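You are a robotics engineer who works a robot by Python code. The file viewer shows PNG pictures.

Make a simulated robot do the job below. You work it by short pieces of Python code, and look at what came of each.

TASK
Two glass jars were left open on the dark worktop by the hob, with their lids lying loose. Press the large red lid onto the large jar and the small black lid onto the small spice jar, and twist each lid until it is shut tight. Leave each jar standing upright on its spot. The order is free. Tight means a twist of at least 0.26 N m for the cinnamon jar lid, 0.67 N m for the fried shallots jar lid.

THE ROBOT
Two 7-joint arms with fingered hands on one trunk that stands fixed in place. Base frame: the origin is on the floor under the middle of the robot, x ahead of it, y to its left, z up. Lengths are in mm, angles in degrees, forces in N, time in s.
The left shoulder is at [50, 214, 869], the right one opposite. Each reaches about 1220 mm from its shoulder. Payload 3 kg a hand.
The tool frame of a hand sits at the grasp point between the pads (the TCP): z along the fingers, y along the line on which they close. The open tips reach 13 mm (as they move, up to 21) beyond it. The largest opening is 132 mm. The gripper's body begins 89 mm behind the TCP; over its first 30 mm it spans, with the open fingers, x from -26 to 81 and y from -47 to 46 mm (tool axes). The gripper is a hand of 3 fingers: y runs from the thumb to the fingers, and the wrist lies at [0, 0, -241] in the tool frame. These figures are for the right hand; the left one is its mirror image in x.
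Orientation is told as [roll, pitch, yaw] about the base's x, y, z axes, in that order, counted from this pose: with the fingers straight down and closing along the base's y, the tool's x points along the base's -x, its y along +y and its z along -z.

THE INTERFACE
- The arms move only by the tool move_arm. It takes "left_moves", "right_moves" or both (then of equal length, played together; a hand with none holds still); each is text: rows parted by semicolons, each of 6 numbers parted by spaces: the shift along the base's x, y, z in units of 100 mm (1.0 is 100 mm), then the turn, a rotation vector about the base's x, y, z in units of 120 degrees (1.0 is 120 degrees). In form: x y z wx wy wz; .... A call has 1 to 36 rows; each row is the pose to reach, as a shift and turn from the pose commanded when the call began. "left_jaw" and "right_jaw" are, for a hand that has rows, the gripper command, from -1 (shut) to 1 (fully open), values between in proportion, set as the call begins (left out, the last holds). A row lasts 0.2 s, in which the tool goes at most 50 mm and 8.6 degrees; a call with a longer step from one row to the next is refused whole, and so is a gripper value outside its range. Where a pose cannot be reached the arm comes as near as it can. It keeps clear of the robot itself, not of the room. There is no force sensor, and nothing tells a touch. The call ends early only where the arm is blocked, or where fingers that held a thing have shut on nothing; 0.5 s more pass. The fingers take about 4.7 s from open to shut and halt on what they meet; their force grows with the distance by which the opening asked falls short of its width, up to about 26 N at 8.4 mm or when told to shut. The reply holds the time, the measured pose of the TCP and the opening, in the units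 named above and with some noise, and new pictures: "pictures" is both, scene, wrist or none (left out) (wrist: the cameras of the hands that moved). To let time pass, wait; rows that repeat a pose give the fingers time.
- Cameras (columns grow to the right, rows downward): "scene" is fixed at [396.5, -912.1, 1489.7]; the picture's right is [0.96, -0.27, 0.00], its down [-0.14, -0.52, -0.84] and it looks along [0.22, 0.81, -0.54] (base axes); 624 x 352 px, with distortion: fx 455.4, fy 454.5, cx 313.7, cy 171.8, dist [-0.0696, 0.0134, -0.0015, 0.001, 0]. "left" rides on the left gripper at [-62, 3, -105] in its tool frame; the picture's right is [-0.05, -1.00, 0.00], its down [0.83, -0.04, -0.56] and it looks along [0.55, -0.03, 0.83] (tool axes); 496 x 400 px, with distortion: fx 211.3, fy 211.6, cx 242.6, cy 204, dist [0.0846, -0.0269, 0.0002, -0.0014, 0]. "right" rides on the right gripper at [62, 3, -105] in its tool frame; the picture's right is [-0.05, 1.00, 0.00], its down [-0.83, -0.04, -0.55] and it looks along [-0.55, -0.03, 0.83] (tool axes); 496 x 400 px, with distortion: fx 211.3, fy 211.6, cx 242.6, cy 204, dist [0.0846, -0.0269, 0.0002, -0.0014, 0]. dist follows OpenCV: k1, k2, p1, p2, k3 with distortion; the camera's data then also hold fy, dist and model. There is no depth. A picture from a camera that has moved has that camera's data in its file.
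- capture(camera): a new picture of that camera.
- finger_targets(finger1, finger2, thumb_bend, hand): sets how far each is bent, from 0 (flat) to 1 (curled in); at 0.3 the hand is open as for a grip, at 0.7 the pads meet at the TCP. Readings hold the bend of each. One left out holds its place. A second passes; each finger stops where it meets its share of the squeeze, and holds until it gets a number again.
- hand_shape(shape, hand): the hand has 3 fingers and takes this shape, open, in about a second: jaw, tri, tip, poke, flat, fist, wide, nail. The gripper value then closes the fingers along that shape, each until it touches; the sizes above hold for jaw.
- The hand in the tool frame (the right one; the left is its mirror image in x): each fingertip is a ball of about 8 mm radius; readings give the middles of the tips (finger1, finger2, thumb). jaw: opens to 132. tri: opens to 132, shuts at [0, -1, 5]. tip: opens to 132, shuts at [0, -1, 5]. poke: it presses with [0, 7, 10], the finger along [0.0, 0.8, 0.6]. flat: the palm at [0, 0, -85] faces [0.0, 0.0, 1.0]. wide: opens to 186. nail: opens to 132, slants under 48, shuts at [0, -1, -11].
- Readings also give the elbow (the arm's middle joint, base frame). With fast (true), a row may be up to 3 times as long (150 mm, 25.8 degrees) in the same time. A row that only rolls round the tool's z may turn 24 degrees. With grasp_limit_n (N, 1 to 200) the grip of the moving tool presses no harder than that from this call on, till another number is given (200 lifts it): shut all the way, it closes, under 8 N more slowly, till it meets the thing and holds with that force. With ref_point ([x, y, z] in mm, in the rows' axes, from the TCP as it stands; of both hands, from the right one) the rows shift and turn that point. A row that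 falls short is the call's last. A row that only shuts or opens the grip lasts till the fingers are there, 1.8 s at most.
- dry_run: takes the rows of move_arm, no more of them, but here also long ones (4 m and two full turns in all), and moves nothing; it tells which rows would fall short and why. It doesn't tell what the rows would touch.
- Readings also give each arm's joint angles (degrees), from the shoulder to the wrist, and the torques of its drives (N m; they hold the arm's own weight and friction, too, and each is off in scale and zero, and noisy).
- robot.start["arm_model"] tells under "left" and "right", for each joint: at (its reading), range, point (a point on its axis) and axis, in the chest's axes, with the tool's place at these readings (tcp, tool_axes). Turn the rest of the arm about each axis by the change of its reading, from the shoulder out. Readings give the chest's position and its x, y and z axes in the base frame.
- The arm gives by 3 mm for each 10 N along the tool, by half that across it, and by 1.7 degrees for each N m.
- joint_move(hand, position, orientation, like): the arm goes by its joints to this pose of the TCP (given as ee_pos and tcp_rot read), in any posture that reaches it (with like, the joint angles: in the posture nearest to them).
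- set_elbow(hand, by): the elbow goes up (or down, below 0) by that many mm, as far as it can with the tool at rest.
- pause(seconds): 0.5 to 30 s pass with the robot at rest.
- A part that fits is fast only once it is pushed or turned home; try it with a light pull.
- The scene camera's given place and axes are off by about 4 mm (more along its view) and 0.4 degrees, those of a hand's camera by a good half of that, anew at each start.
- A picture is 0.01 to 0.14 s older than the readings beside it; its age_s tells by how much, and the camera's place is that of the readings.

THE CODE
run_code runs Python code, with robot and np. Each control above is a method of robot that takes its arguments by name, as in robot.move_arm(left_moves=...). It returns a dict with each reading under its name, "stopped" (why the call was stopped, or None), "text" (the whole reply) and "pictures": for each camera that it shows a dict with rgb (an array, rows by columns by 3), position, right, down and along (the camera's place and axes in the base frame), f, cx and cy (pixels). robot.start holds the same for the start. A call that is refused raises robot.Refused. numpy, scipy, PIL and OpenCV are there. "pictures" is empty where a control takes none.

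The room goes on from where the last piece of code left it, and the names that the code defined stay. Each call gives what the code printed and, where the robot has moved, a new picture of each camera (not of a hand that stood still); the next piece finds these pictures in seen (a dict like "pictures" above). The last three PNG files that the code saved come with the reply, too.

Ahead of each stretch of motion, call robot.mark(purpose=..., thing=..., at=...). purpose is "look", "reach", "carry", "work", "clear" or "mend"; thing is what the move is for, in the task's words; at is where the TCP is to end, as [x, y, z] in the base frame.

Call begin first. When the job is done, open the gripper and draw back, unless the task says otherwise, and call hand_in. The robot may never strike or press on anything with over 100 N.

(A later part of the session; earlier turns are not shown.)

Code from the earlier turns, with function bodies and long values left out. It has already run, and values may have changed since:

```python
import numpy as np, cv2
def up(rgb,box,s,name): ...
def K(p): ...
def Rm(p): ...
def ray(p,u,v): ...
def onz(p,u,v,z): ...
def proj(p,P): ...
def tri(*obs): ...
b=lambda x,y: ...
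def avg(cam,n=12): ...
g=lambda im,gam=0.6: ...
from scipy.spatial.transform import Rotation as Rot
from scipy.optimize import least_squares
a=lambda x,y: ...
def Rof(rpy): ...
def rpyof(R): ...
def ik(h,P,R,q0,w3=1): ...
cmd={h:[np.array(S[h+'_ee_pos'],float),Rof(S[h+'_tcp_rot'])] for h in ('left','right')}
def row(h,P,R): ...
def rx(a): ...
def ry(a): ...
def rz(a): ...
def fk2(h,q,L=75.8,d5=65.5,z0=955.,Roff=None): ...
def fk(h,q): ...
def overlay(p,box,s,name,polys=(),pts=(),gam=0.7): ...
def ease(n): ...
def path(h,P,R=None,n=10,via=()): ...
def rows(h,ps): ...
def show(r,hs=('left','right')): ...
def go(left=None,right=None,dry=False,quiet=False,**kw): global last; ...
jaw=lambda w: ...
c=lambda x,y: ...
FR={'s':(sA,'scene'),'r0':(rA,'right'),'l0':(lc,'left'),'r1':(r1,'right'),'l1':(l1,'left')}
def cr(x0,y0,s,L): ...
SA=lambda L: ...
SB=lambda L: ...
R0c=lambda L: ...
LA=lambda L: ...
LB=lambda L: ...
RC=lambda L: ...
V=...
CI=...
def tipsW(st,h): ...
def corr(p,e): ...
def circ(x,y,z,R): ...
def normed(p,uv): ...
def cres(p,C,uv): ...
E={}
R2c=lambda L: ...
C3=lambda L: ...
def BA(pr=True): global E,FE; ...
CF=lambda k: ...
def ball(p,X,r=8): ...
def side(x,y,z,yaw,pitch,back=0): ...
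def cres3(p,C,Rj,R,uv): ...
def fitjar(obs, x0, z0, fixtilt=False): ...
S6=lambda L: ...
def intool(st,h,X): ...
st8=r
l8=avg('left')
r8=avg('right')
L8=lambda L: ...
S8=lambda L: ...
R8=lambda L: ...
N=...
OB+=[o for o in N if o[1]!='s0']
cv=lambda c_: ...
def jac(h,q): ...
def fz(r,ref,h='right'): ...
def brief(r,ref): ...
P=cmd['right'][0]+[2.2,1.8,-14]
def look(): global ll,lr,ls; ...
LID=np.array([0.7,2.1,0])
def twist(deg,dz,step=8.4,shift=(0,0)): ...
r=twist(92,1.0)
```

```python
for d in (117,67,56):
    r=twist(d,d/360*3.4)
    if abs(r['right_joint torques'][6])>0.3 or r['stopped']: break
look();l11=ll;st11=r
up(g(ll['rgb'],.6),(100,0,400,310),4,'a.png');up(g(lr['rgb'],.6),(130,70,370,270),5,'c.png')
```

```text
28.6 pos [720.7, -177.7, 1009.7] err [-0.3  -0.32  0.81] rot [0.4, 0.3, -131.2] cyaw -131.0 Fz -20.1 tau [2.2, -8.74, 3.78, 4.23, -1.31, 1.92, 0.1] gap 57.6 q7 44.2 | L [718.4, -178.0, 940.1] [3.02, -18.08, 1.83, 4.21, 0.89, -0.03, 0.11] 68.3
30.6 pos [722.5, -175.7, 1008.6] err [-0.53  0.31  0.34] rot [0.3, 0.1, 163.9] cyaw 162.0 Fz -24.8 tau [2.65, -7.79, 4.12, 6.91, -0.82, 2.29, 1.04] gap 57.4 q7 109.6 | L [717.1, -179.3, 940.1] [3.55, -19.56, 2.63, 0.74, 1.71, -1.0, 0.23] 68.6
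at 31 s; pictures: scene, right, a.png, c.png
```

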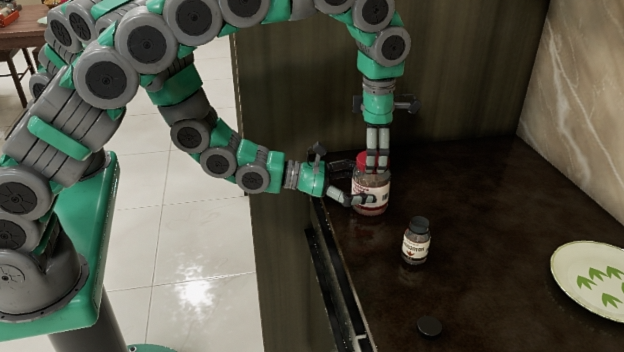

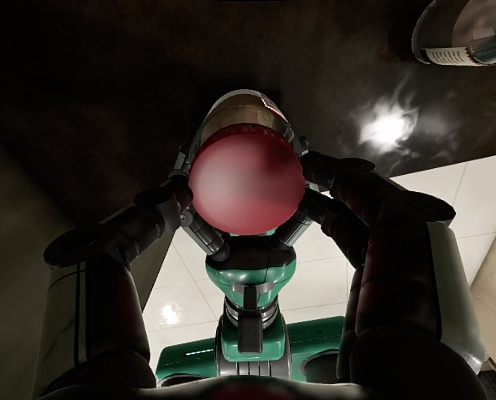

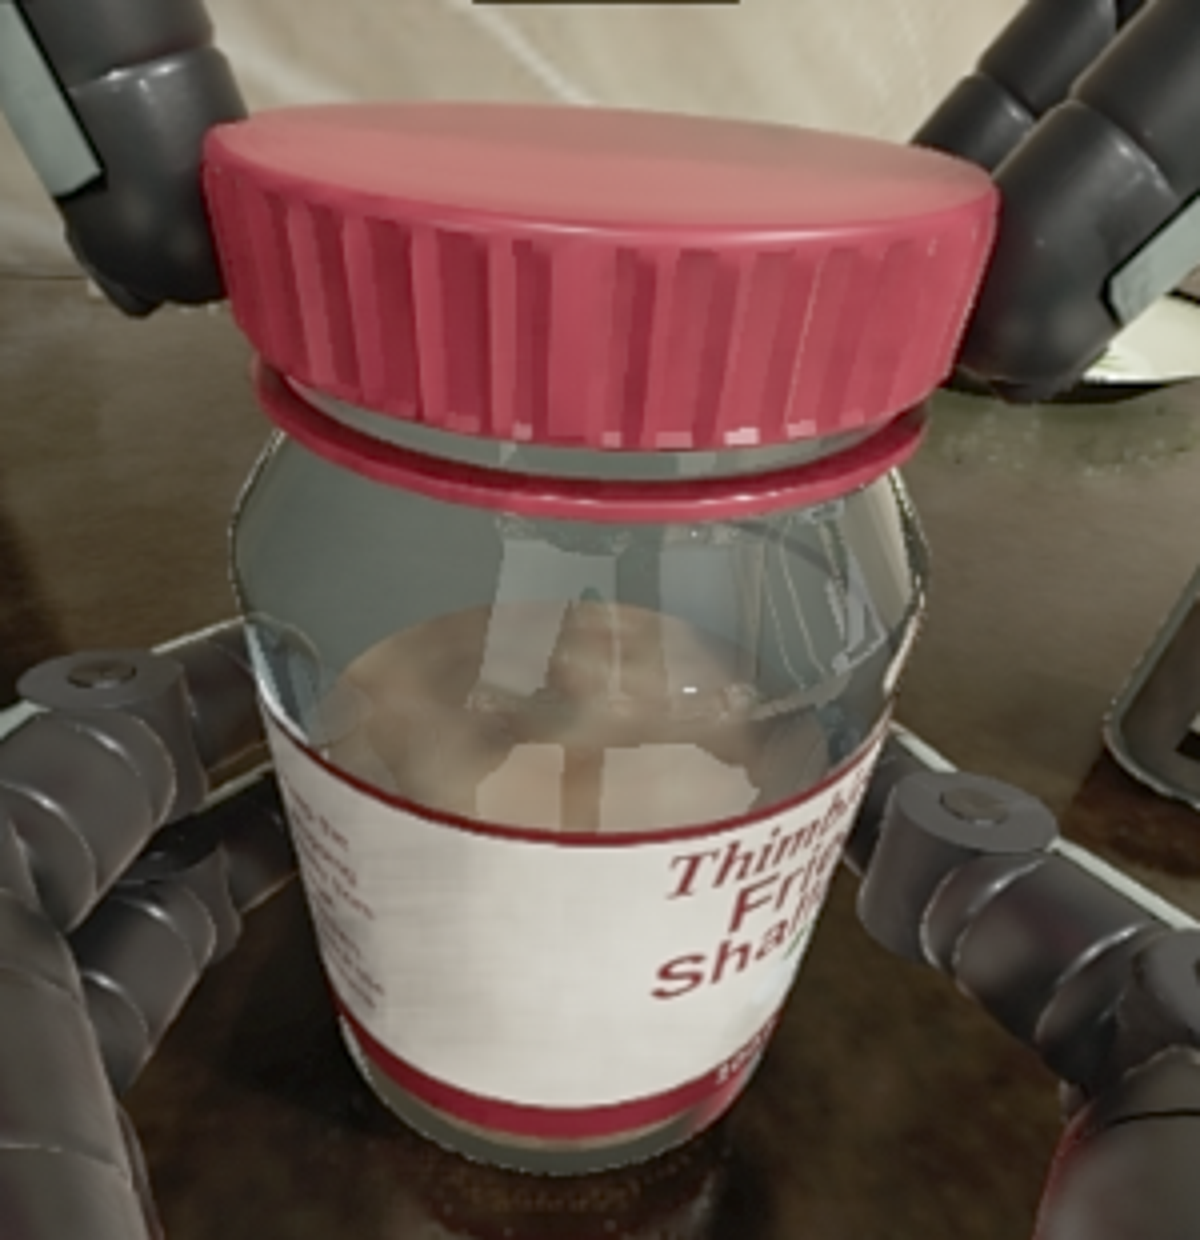

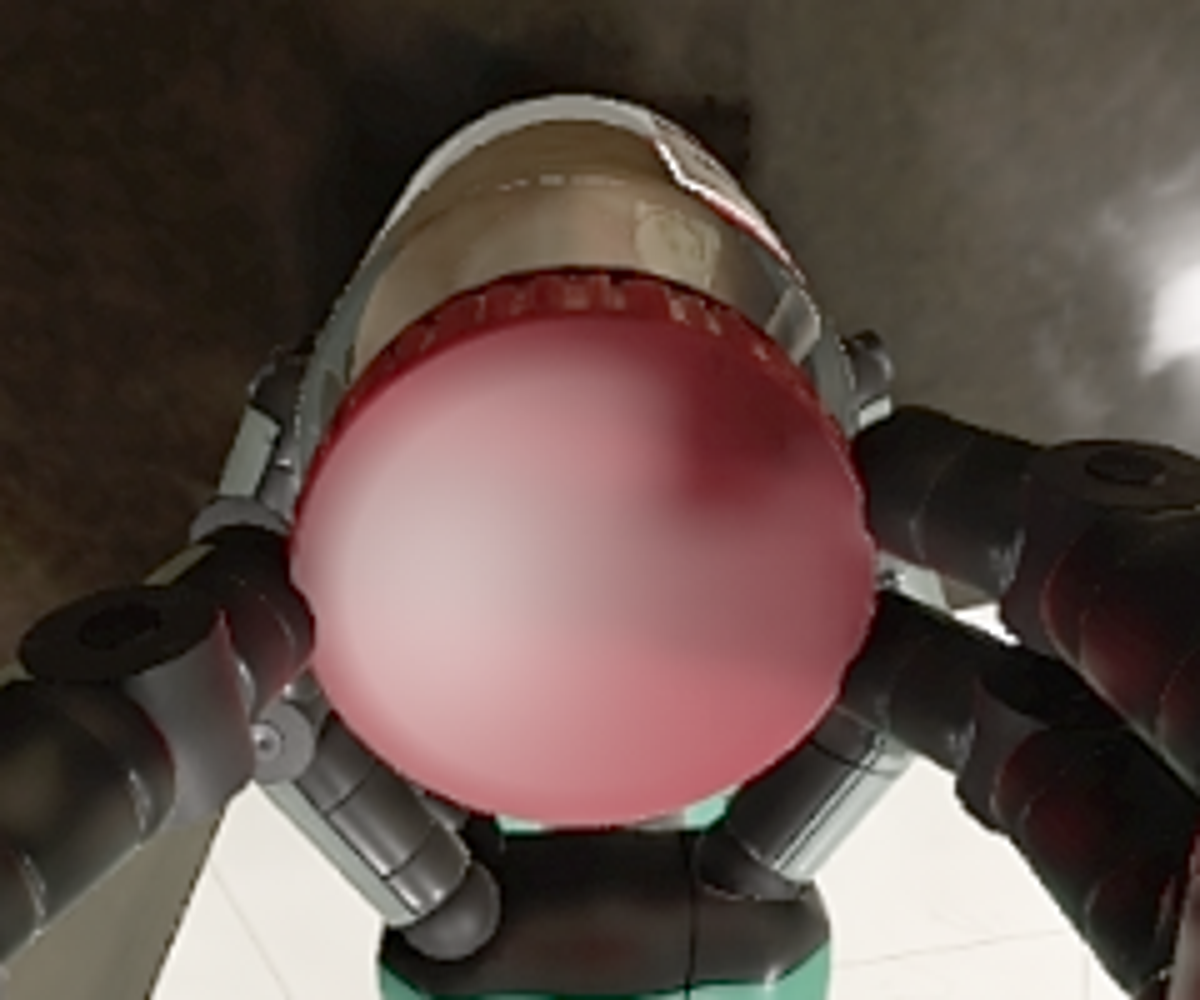

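```python
HOME_B=np.array([V['bx'],V['by']]);HOME_S=np.array([V['sx'],V['sy']])
robot.mark(purpose='clear',thing='large red lid',at=[722,-180,1055])
r=go(right=[tuple(cmd['right'])],right_jaw=jaw(84),quiet=True);brief(r,st8)
assert r['right_finger_gap']>74
r=go(right=path('right',cmd['right'][0]+[0,-3,46],rz(10)@cmd['right'][1],3),quiet=True);brief(r,st8)
look();l12=ll;st12=r
up(g(ll['rgb'],.6),(100,0,400,310),4,'a.png')
n=28;yaw0=rpyof(cmd['right'][1])[2]-360;print(yaw0)
PK=np.array([V['kx'],V['ky'],945.])
pr=path('right',PK,None,n,via=[(715,-330,1075),(697,-514,1060)])
pr=[(P,Rof([0,0,yaw0+(45-yaw0)*(i+1)/n])) for i,(P,_) in enumerate(pr)]
P0=cmd['left'][0];PH=np.r_[HOME_B+(P0[:2]-[V['dx'],V['dy']]),P0[2]]
pl=[tuple(cmd['left'])]*7+path('left',PH,None,15,via=[P0+[0,0,22],PH+[0,0,22]]);pl+=[pl[-1]]*(n-len(pl))
go(pl,pr,dry=True)
for a_,b_ in zip(pl,pr): print(a_[0],b_[0],rpyof(b_[1])[2].round())
```

```text
31.9 pos [722.8, -175.7, 1005.6] err [-0.23  0.31 -2.66] rot [0.0, 0.1, 161.9] cyaw 162.0 Fz 0.0 tau [-0.29, -19.13, 1.69, -4.14, -0.09, -0.07, 0.03] gap 82.4 q7 111.3 | L [718.5, -178.4, 940.7] [0.21, -18.17, 0.54, 1.45, 0.35, -0.11, -0.09] 68.6
32.9 pos [723.7, -179.2, 1053.2] err [ 0.67 -0.19 -1.06] rot [0.1, 0.0, 171.8] cyaw 172.0 Fz -2.7 tau [-0.21, -18.67, 1.62, -2.4, -0.02, -0.27, 0.04] gap 82.5 q7 101.7 | L [718.5, -178.4, 940.7] [-0.09, -18.66, 0.42, 0.17, 0.15, -0.41, -0.02] 68.6
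-188.0
right hand would fall short: row 22, 23, 24, 25, 26, 27, 28 (row 22: joint 6, 7 at its end (1 is at the shoulder); short by 1.0 mm and 65.0 degrees; another posture of the arm reaches the last pose)
left fingertips at the last pose, as now bent (base frame): [[848.0, -160.0, 951.0], [844.0, -159.0, 927.0], [823.0, -242.0, 939.0]]
right fingertips at the last pose, as now bent (base frame): [[653.0, -487.0, 940.0], [670.0, -470.0, 940.0], [733.0, -550.0, 941.0]]
[ 719.85 -177.2   940.52] [ 722.55 -187.85 1055.43] -180.0
[ 719.85 -177.2   940.52] [ 721.97 -198.19 1056.68] -171.0
[ 719.85 -177.2   940.52] [ 721.28 -210.02 1057.96] -163.0
[ 719.85 -177.2   940.52] [ 720.46 -223.3  1059.2 ] -155.0
[ 719.85 -177.2   940.52] [ 719.53 -237.97 1060.32] -146.0
[ 719.85 -177.2   940.52] [ 718.47 -253.92 1061.25] -138.0
[ 719.85 -177.2   940.52] [ 717.3  -271.   1061.88] -130.0
[ 720.34 -177.31  942.98] [ 716.02 -289.03 1062.13] -121.0
[ 722.28 -177.73  945.83] [ 714.63 -307.8  1061.89] -113.0
[ 726.37 -178.61  948.83] [ 713.17 -327.04 1061.08] -105.0
[ 733.08 -180.06  951.7 ] [ 711.66 -346.49 1059.61] -96.0
[ 742.54 -182.11  954.16] [ 710.11 -365.86 1057.4 ] -88.0
[ 754.42 -184.67  955.95] [ 708.55 -384.84 1054.38] -80.0
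[ 767.97 -187.6   956.9 ] [ 707.01 -403.15 1050.53] -72.0
[ 782.1  -190.66  956.9 ] [ 705.53 -420.51 1045.83] -63.0
[ 795.64 -193.58  955.95] [ 704.13 -436.67 1040.27] -55.0
[ 807.52 -196.15  954.16] [ 702.82 -451.42 1033.91] -47.0
[ 816.98 -198.2   951.7 ] [ 701.64 -464.62 1026.8 ] -38.0
[ 823.7  -199.65  948.83] [ 700.59 -476.15 1019.05] -30.0
[ 827.78 -200.53  945.83] [ 699.69 -485.97 1010.77] -22.0
[ 829.73 -200.95  942.98] [ 698.94 -494.1  1002.1 ] -13.0
[ 830.21 -201.06  940.52] [ 698.34 -500.6   993.21] -5.0
[ 830.21 -201.06  940.52] [ 697.87 -505.59  984.27] 3.0
[ 830.21 -201.06  940.52] [ 697.53 -509.23  975.47] 12.0
[ 830.21 -201.06  940.52] [ 697.3  -511.7   966.97] 20.0
[ 830.21 -201.06  940.52] [ 697.16 -513.22  958.96] 28.0
[ 830.21 -201.06  940.52] [ 697.09 -513.98  951.59] 37.0
[ 830.21 -201.06  940.52] [ 697.08 -514.2   945.  ] 45.0
at 33 s; pictures: scene, right, a.png
```

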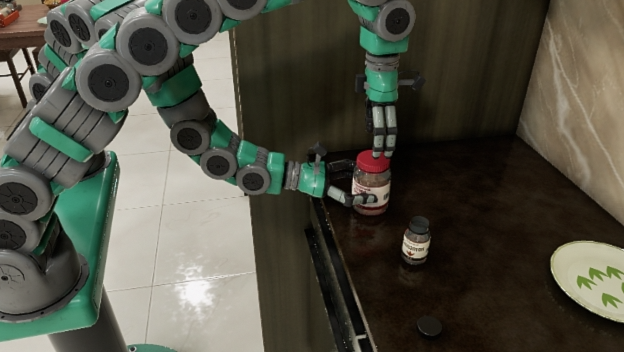

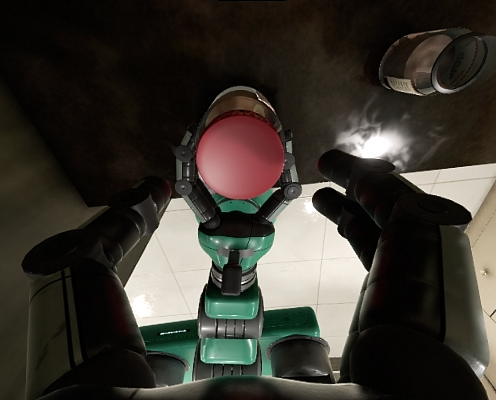

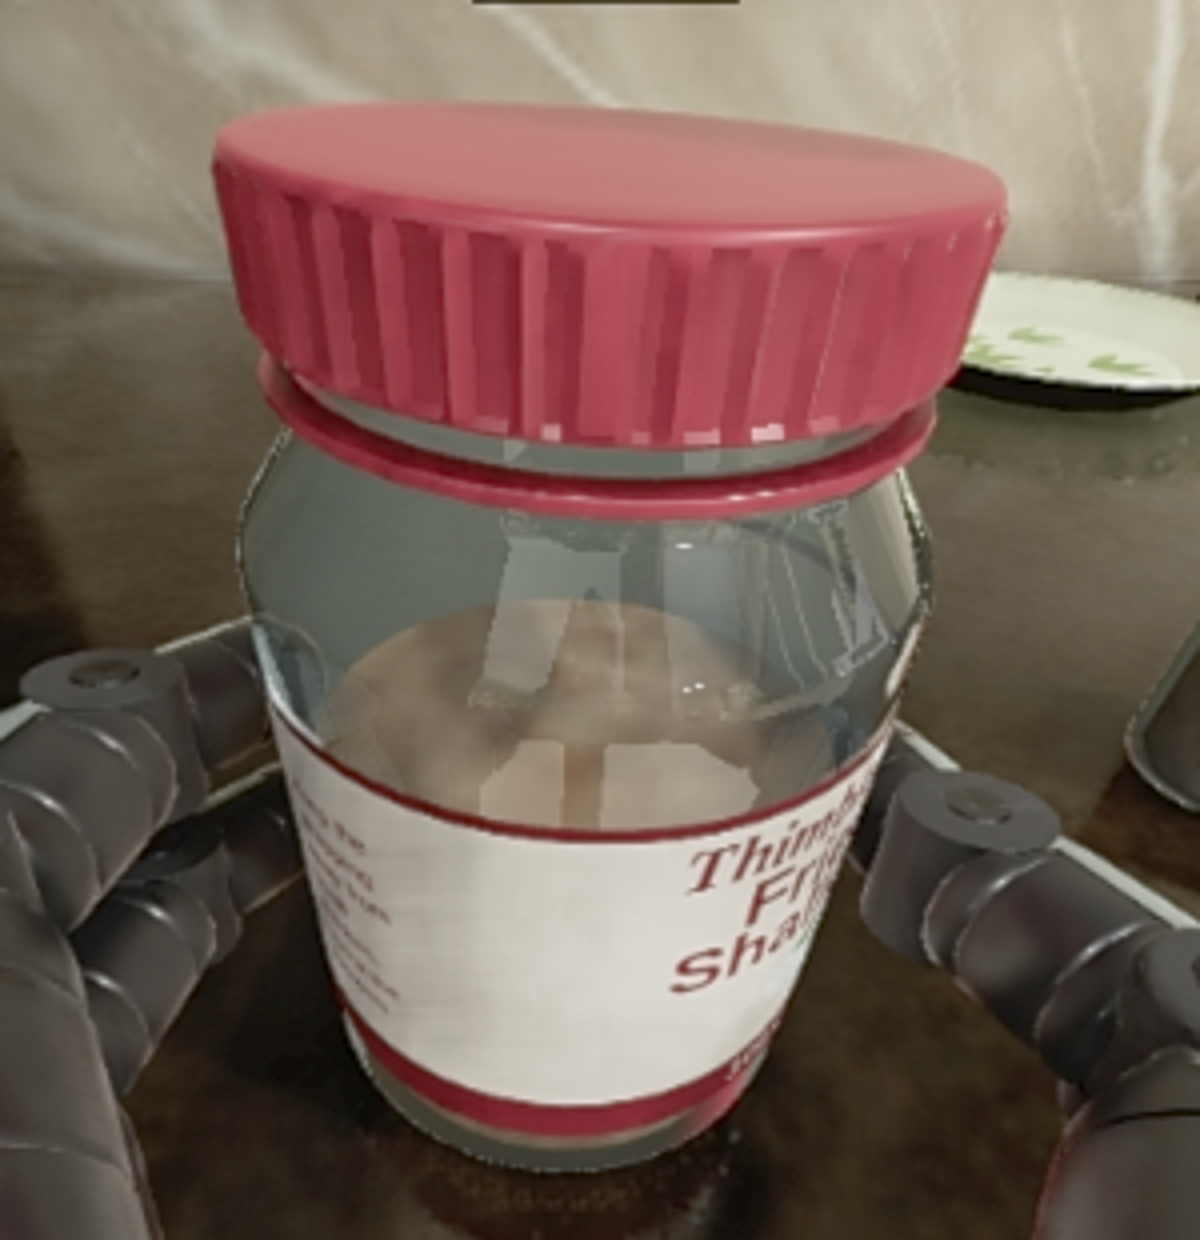

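```python
def rows(h,ps):
    out=[];prev=np.zeros(3)
    for P,R in ps:
        w=np.degrees(Rot.from_matrix(R@cmd[h][1].T).as_rotvec());a=np.linalg.norm(w)
        if a>1e-6:
            w2=w*(a-360)/a
            if np.linalg.norm(w2-prev)<np.linalg.norm(w-prev): w=w2
        prev=w;out.append(' '.join('%.5f'%x for x in np.r_[(np.array(P)-cmd[h][0])/100,w/120]))
    return ';'.join(out)
t=robot.dry_run(left_moves=rows('left',pl),right_moves=rows('right',pr))['text'];print(t)
if t.startswith('every'):
    robot.mark(purpose='carry',thing='large jar, back to its spot (right hand on its way to the small black lid)',at=PH.round().tolist())
    r=go(pl,pr,right_jaw=jaw(64));st13=r
    look();l13,r13,s13=ll,lr,ls
    overlay(ls,(330,130,490,352),5,'a.png',[(circ(*cv(c_)),(255,255,0)) for c_ in ('b0','b1','sr','s0','kt')])
    overlay(ll,(0,0,496,400),3,'b.png',[(circ(*cv(c_)),(255,255,0)) for c_ in ('b0','b1','br')])
    overlay(lr,(130,60,370,260),5,'c.png',[(circ(*cv(c_)),(255,255,0)) for c_ in ('kt','kb')],gam=.5)
```

```text
every row is in reach
left fingertips at the last pose, as now bent (base frame): [[848.0, -160.0, 951.0], [844.0, -159.0, 927.0], [823.0, -242.0, 939.0]]
right fingertips at the last pose, as now bent (base frame): [[653.0, -487.0, 940.0], [670.0, -470.0, 940.0], [733.0, -550.0, 941.0]]
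t 38.8 stopped None
left [828.2, -202.1, 940.3] [1.8, -80.2, -16.8] cmd [ 830.21 -201.06  940.52] [  0. -80. -15.] gap 68.6 bend [0.47, 0.48, 0.51]
   tips [[-12.4, 44.7, 4.8], [11.5, 45.4, 5.1], [-0.5, -40.2, 3.9]]
   q [-29.8, 17.6, -6.7, 23.7, 31.9, -16.2, 80.6] tau [-0.24, -27.04, 0.33, -4.15, -0.25, -2.5, -0.06] elbow [413.5, -62.8, 1184.0]
right [697.8, -514.5, 943.3] [-0.1, 0.0, 45.0] cmd [ 697.08 -514.2   945.  ] [ 0.  0. 45.] gap 63.5 bend [0.51, 0.51, 0.5]
   tips [[12.2, 40.1, 4.6], [-12.4, 39.9, 5.2], [-0.3, -41.7, 3.7]]
   q [30.8, 18.2, -4.0, 8.6, 4.5, 30.2, -159.3] tau [-0.29, -21.92, 1.33, -4.88, -0.16, -0.08, 0.07] elbow [475.4, -413.9, 1285.7]
at 39 s; pictures: scene, right, left, a.png, b.png, c.png
```

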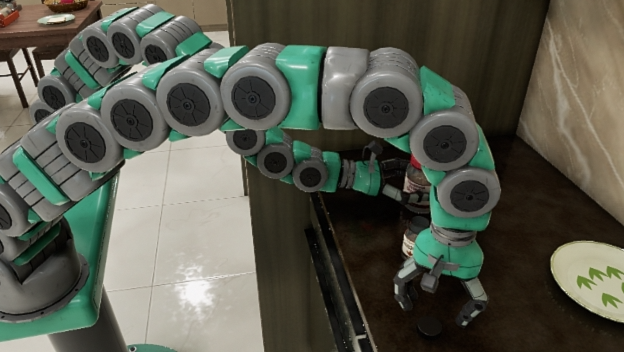

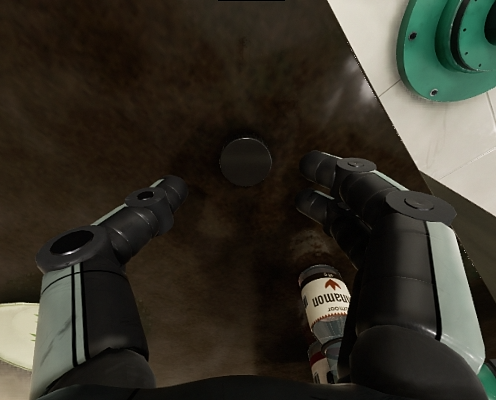

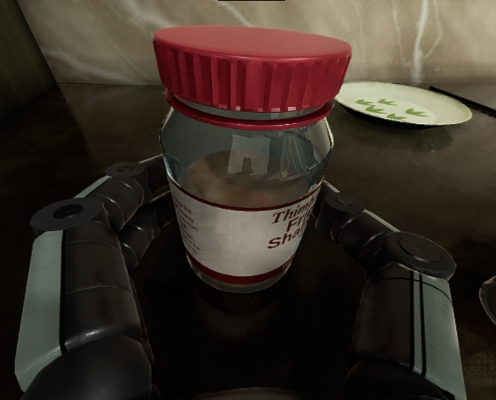

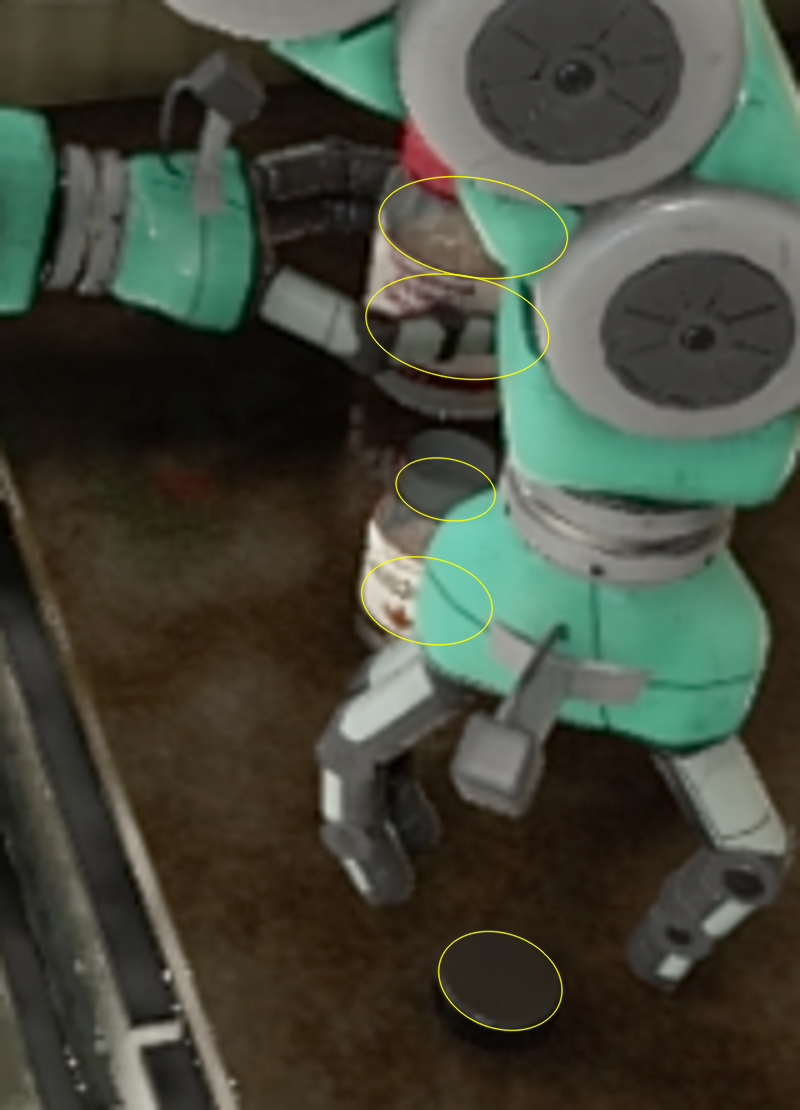

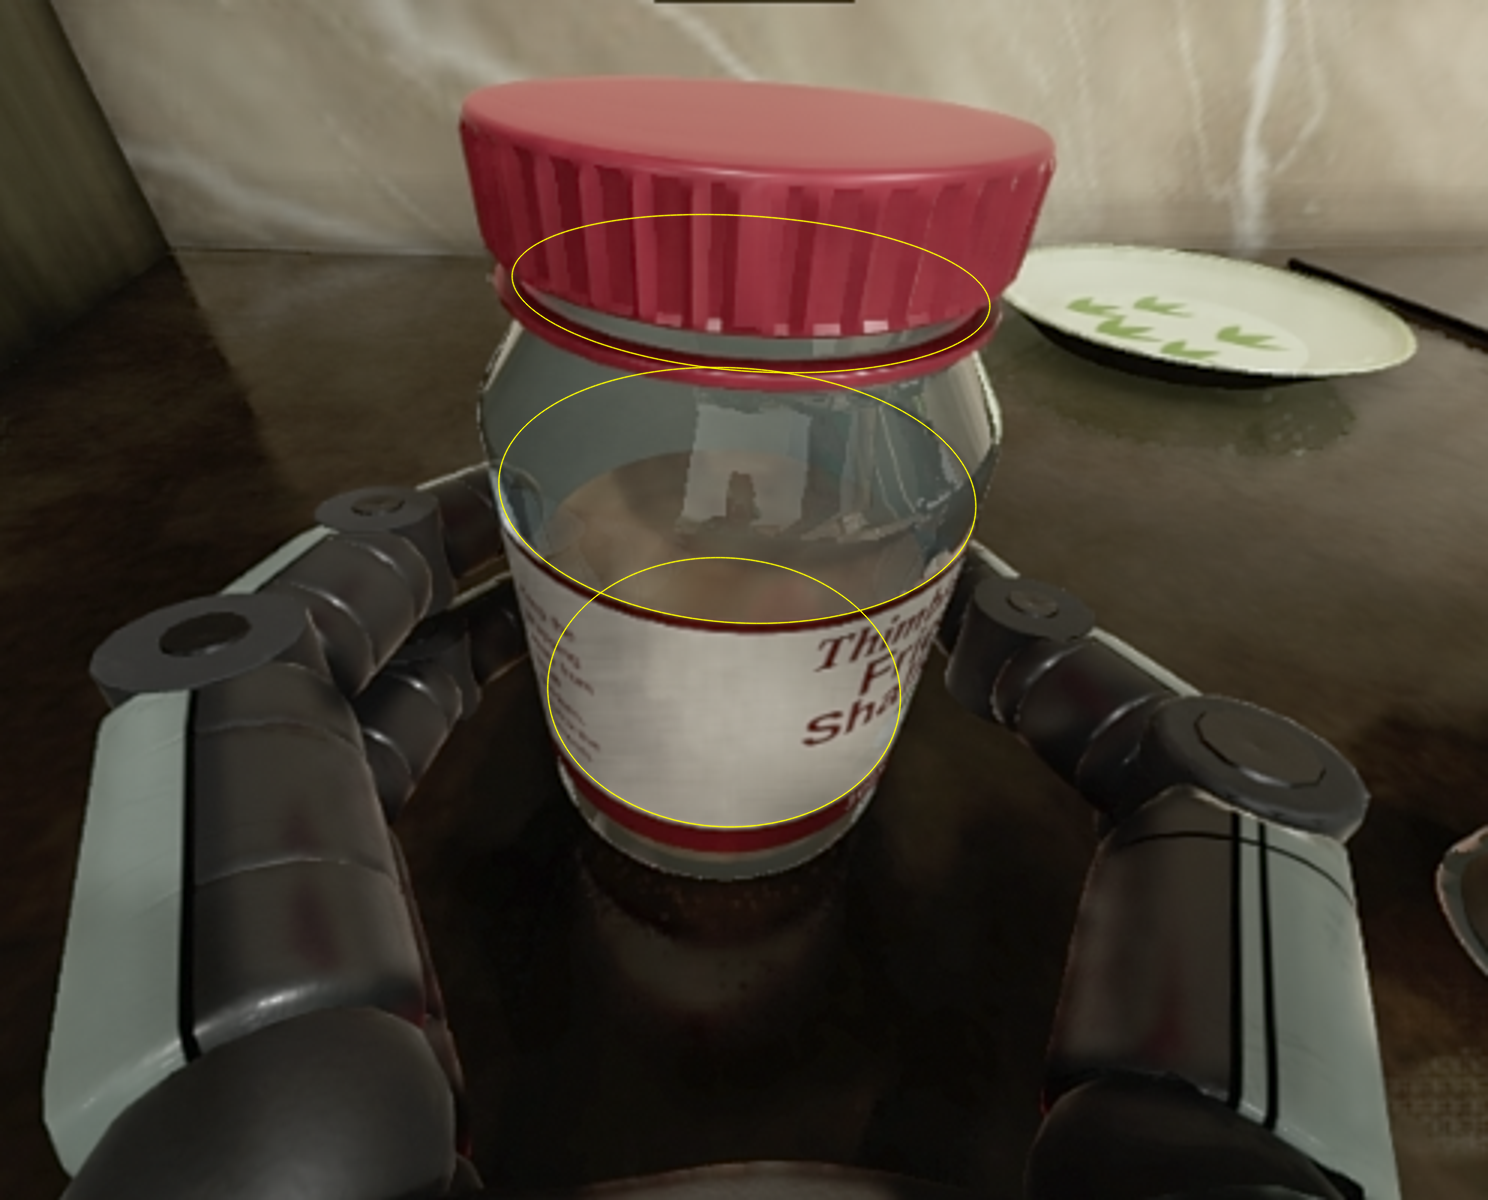

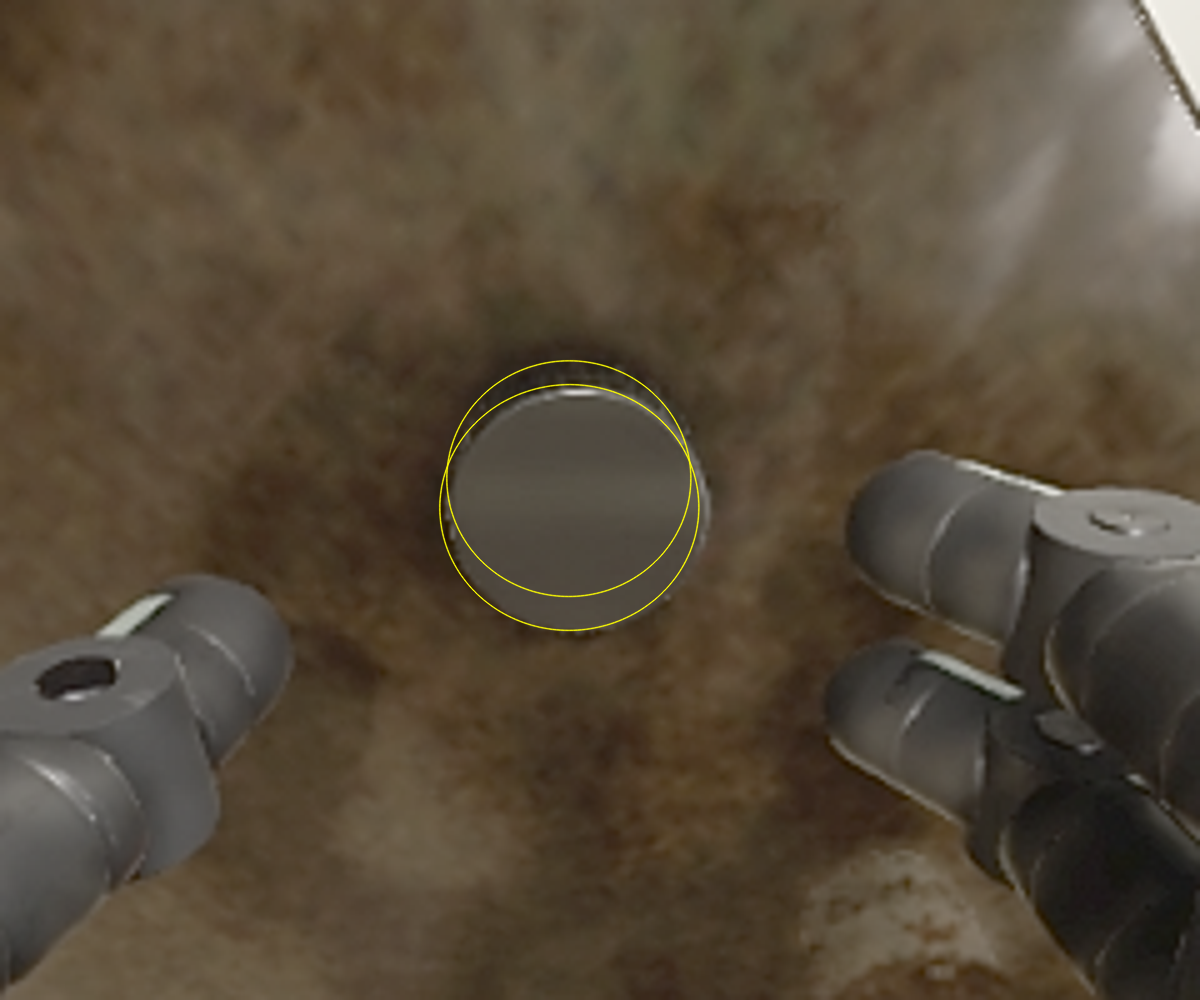

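```python
uvk=cr(130,60,5,[(580,388),(449,510),(711,510),(580,633),(487,424),(672,424),(487,597),(673,597)])
f=least_squares(lambda x:cres(r13,[x[0],x[1],V['kz'],x[2]],uvk),[697,-514,19]);print(f.x);KC=f.x[:2]
r=go(path('left',cmd['left'][0]+[0.5,0,-1.8],None,1),quiet=True);show(r,['left'])
Rr=cmd['right'][1];off=np.array(st13['right_ee_pos'])-cmd['right'][0]
PK=np.r_[KC,903.6]-Rr@[0,2.0,0]-off*[0.8,0.8,0.8]
robot.mark(purpose='reach',thing='small black lid (left hand lets go of the large jar)',at=PK.round().tolist())
r=go([tuple(cmd['left'])]*6,path('right',PK,None,6),left_jaw=jaw(104),right_jaw=jaw(52));st14=r
look();l14,r14,s14=ll,lr,ls
overlay(ll,(0,0,496,400),2,'b.png',[(circ(*cv(c_)),(255,255,0)) for c_ in ('b0','b1','br')])
overlay(lr,(160,110,340,260),6,'c.png',[(circ(*KC,z,V['kR']),(255,255,0)) for z in (V['T'],V['kz'])],gam=.5)
up(g(ls['rgb'],.5),(380,275,490,352),10,'a.png')
```

```text
[ 696.41 -512.7    19.35]
t 39.2 stopped None
left [828.2, -202.1, 940.2] [1.8, -80.3, -16.8] cmd [ 830.71 -201.06  938.72] [  0. -80. -15.] gap 68.6 bend [0.47, 0.48, 0.51]
   tips [[-12.4, 44.7, 4.8], [11.5, 45.4, 5.1], [-0.5, -40.2, 3.9]]
   q [-29.8, 17.6, -6.7, 23.7, 31.9, -16.3, 80.6] tau [-0.44, -20.91, 0.67, -1.15, -0.23, -0.03, 0.01] elbow [411.1, -63.7, 1183.5]
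t 40.9 stopped None
left [827.2, -200.7, 938.1] [1.7, -80.2, -16.8] cmd [ 830.71 -201.06  938.72] [  0. -80. -15.] gap 104.3 bend [0.38, 0.38, 0.39]
   tips [[-12.5, 59.8, 5.2], [12.7, 59.8, 5.7], [-0.6, -61.5, 3.9]]
   q [-29.8, 17.7, -6.6, 23.7, 31.9, -16.3, 80.6] tau [0.03, -23.38, 0.5, -2.31, -0.2, -1.1, -0.08] elbow [413.1, -63.7, 1181.2]
right [698.4, -512.0, 904.5] [0.0, 0.1, 44.9] cmd [ 697.25 -513.87  904.96] [ 0.  0. 45.] gap 52.5 bend [0.54, 0.54, 0.54]
   tips [[12.4, 34.2, 4.8], [-11.8, 33.6, 4.2], [0.0, -34.8, 3.8]]
   q [30.6, 18.5, -4.1, 10.0, 4.6, 28.1, -159.2] tau [-0.42, -22.28, 1.17, -4.42, -0.15, 0.0, 0.04] elbow [480.3, -416.1, 1270.4]
at 41 s; pictures: scene, right, left, b.png, c.png, a.png
```

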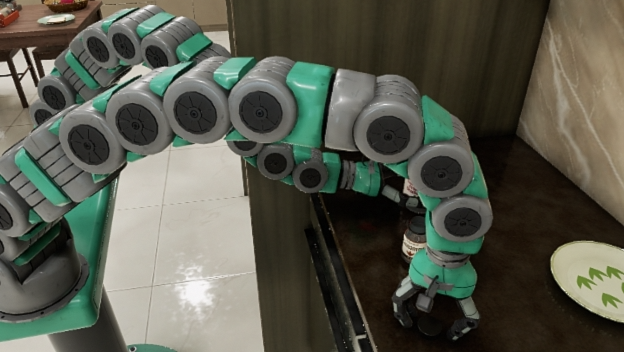

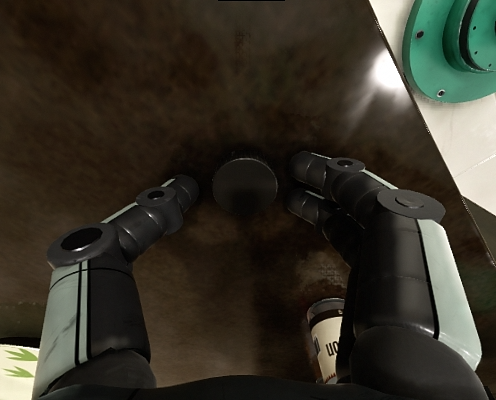

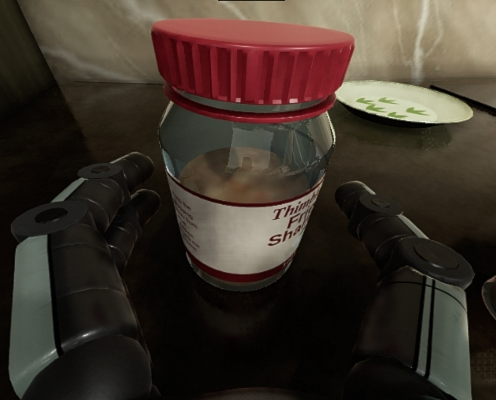

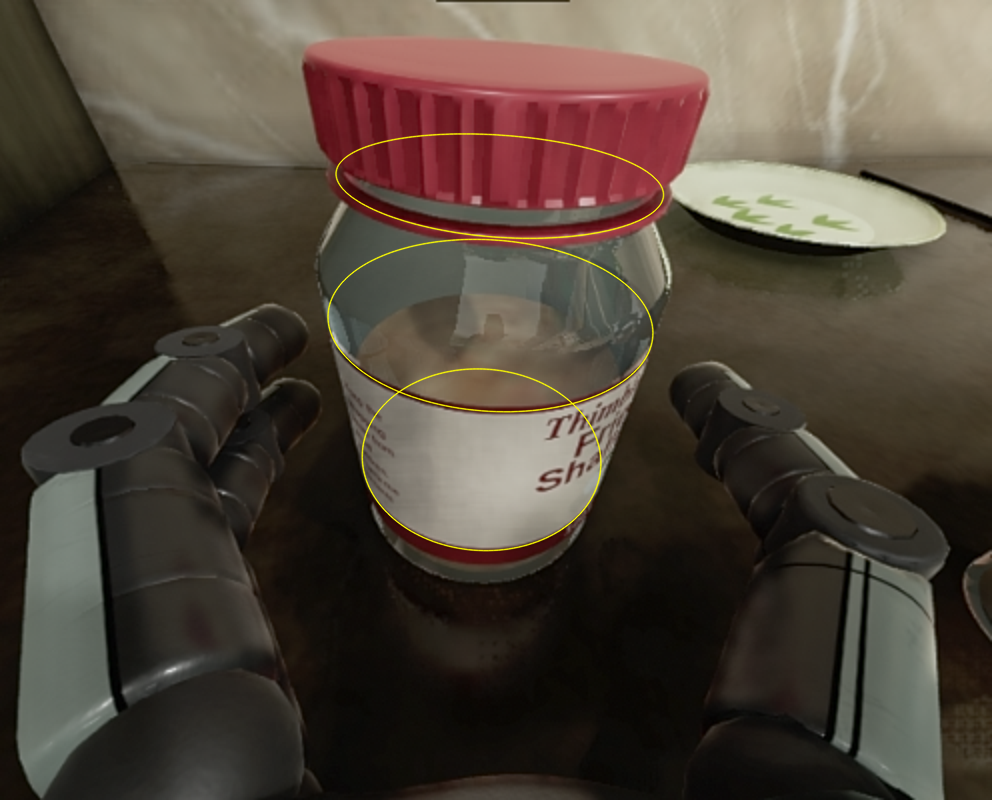

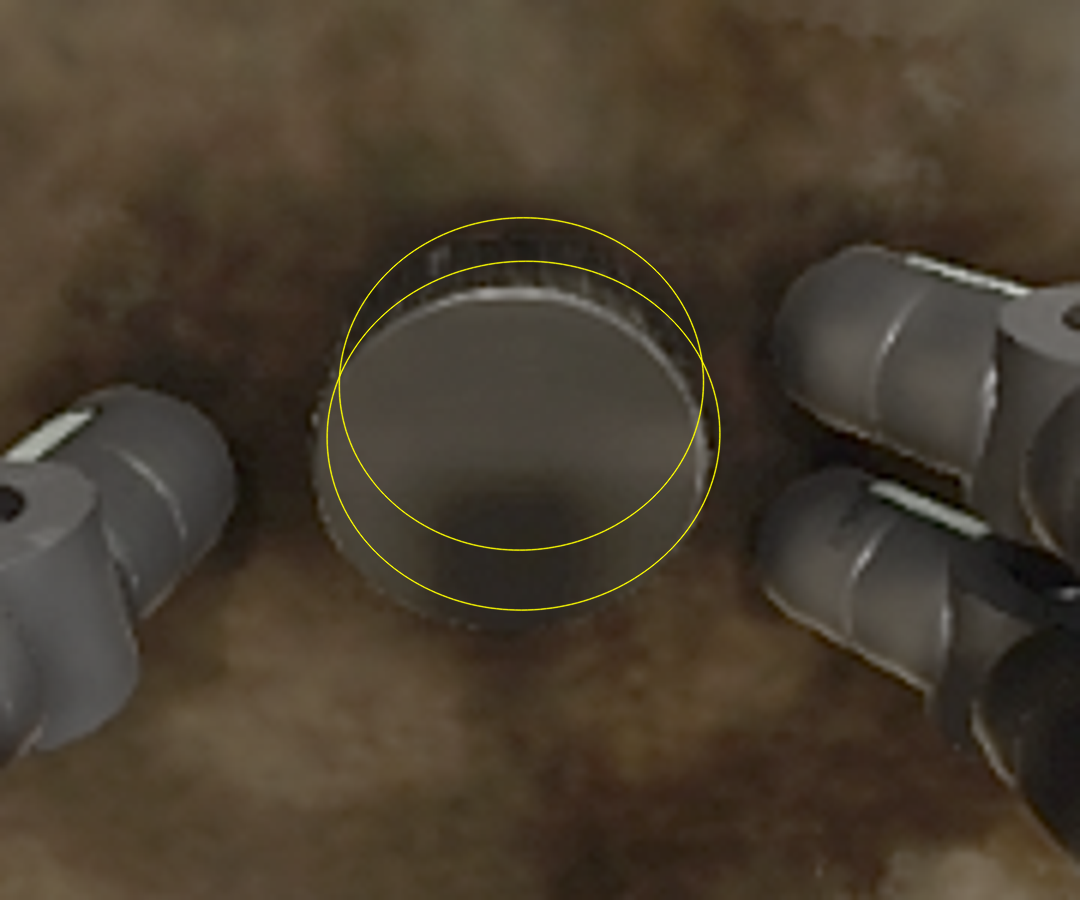

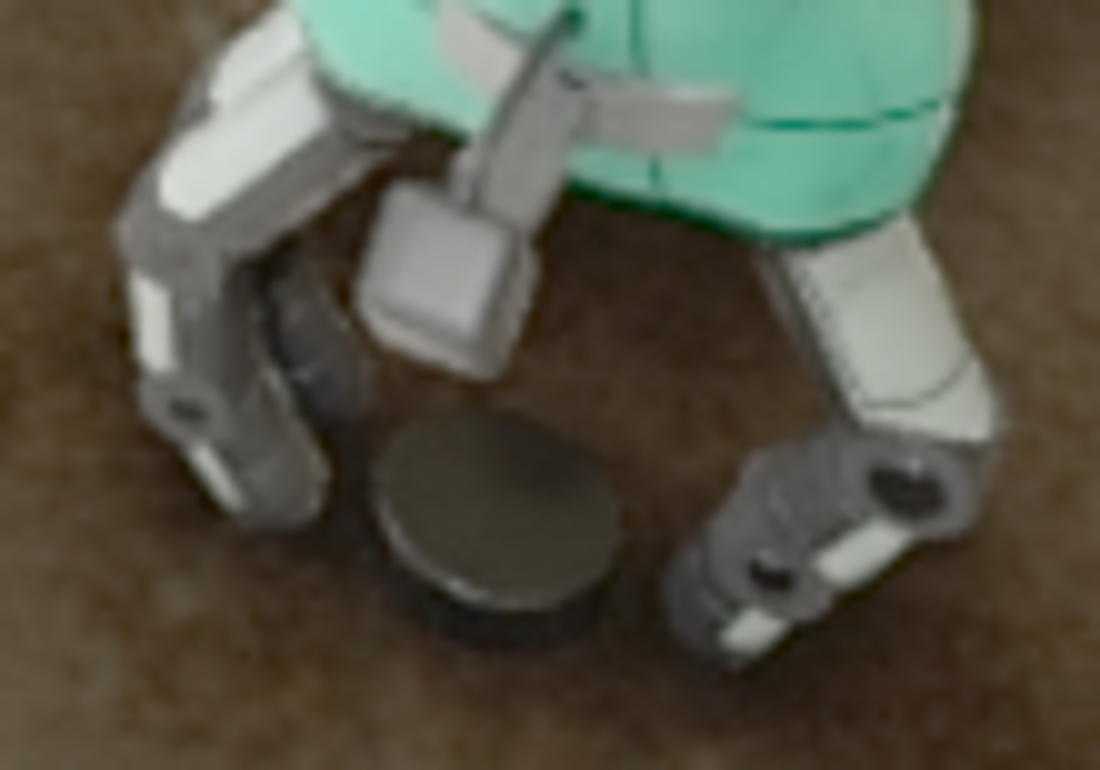

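```python
uvk2=cr(160,110,6,[(515,286),(312,458),(711,458),(510,631),(370,337),(655,338),(368,580),(652,580)])
for R_ in (19.0,19.35):
    f=least_squares(lambda x:cres(r14,[*x,R_],uvk2),[697,-514,900]);print(f.x,intool(st14,'right',f.x))
r=go(right=path('right',cmd['right'][0]+[0,0,-2.2],None,1),quiet=True);brief(r,st14)
r=go(right=[tuple(cmd['right'])],right_jaw=-1,quiet=True);show(r,['right']);st15=r
look();r15=lr
up(g(lr['rgb'],.5),(160,110,340,260),6,'c.png');up(g(ls['rgb'],.5),(380,275,490,352),10,'a.png')
```

```text
[ 697.68 -513.2   903.67] [ 1.36 -0.34  0.84]
[ 698.49 -512.44  901.7 ] [ 0.25 -0.37  2.8 ]
41.3 pos [696.5, -513.6, 901.8] err [-0.75  0.27 -0.96] rot [0.0, 0.1, 44.9] cyaw 45.0 Fz -1.4 tau [-0.35, -20.55, 1.24, -4.18, -0.08, -0.21, 0.01] gap 52.5 q7 -159.2 | L [827.2, -200.7, 938.2] [-0.26, -23.54, 0.37, -1.91, -0.21, -1.16, -0.05] 104.3
t 43.0 stopped None
right [696.6, -513.7, 901.6] [0.0, 0.1, 44.9] cmd [ 697.25 -513.87  902.76] [ 0.  0. 45.] gap 31.6 bend [0.61, 0.61, 0.61]
   tips [[11.9, 23.2, 4.9], [-11.6, 23.8, 5.4], [-0.2, -23.3, 3.1]]
   q [30.6, 18.5, -4.1, 10.1, 4.6, 28.0, -159.2] tau [-0.23, -21.35, 1.26, -4.81, -0.06, 0.06, -0.02] elbow [481.5, -415.4, 1267.7]
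at 43 s; pictures: scene, right, c.png, a.png
```

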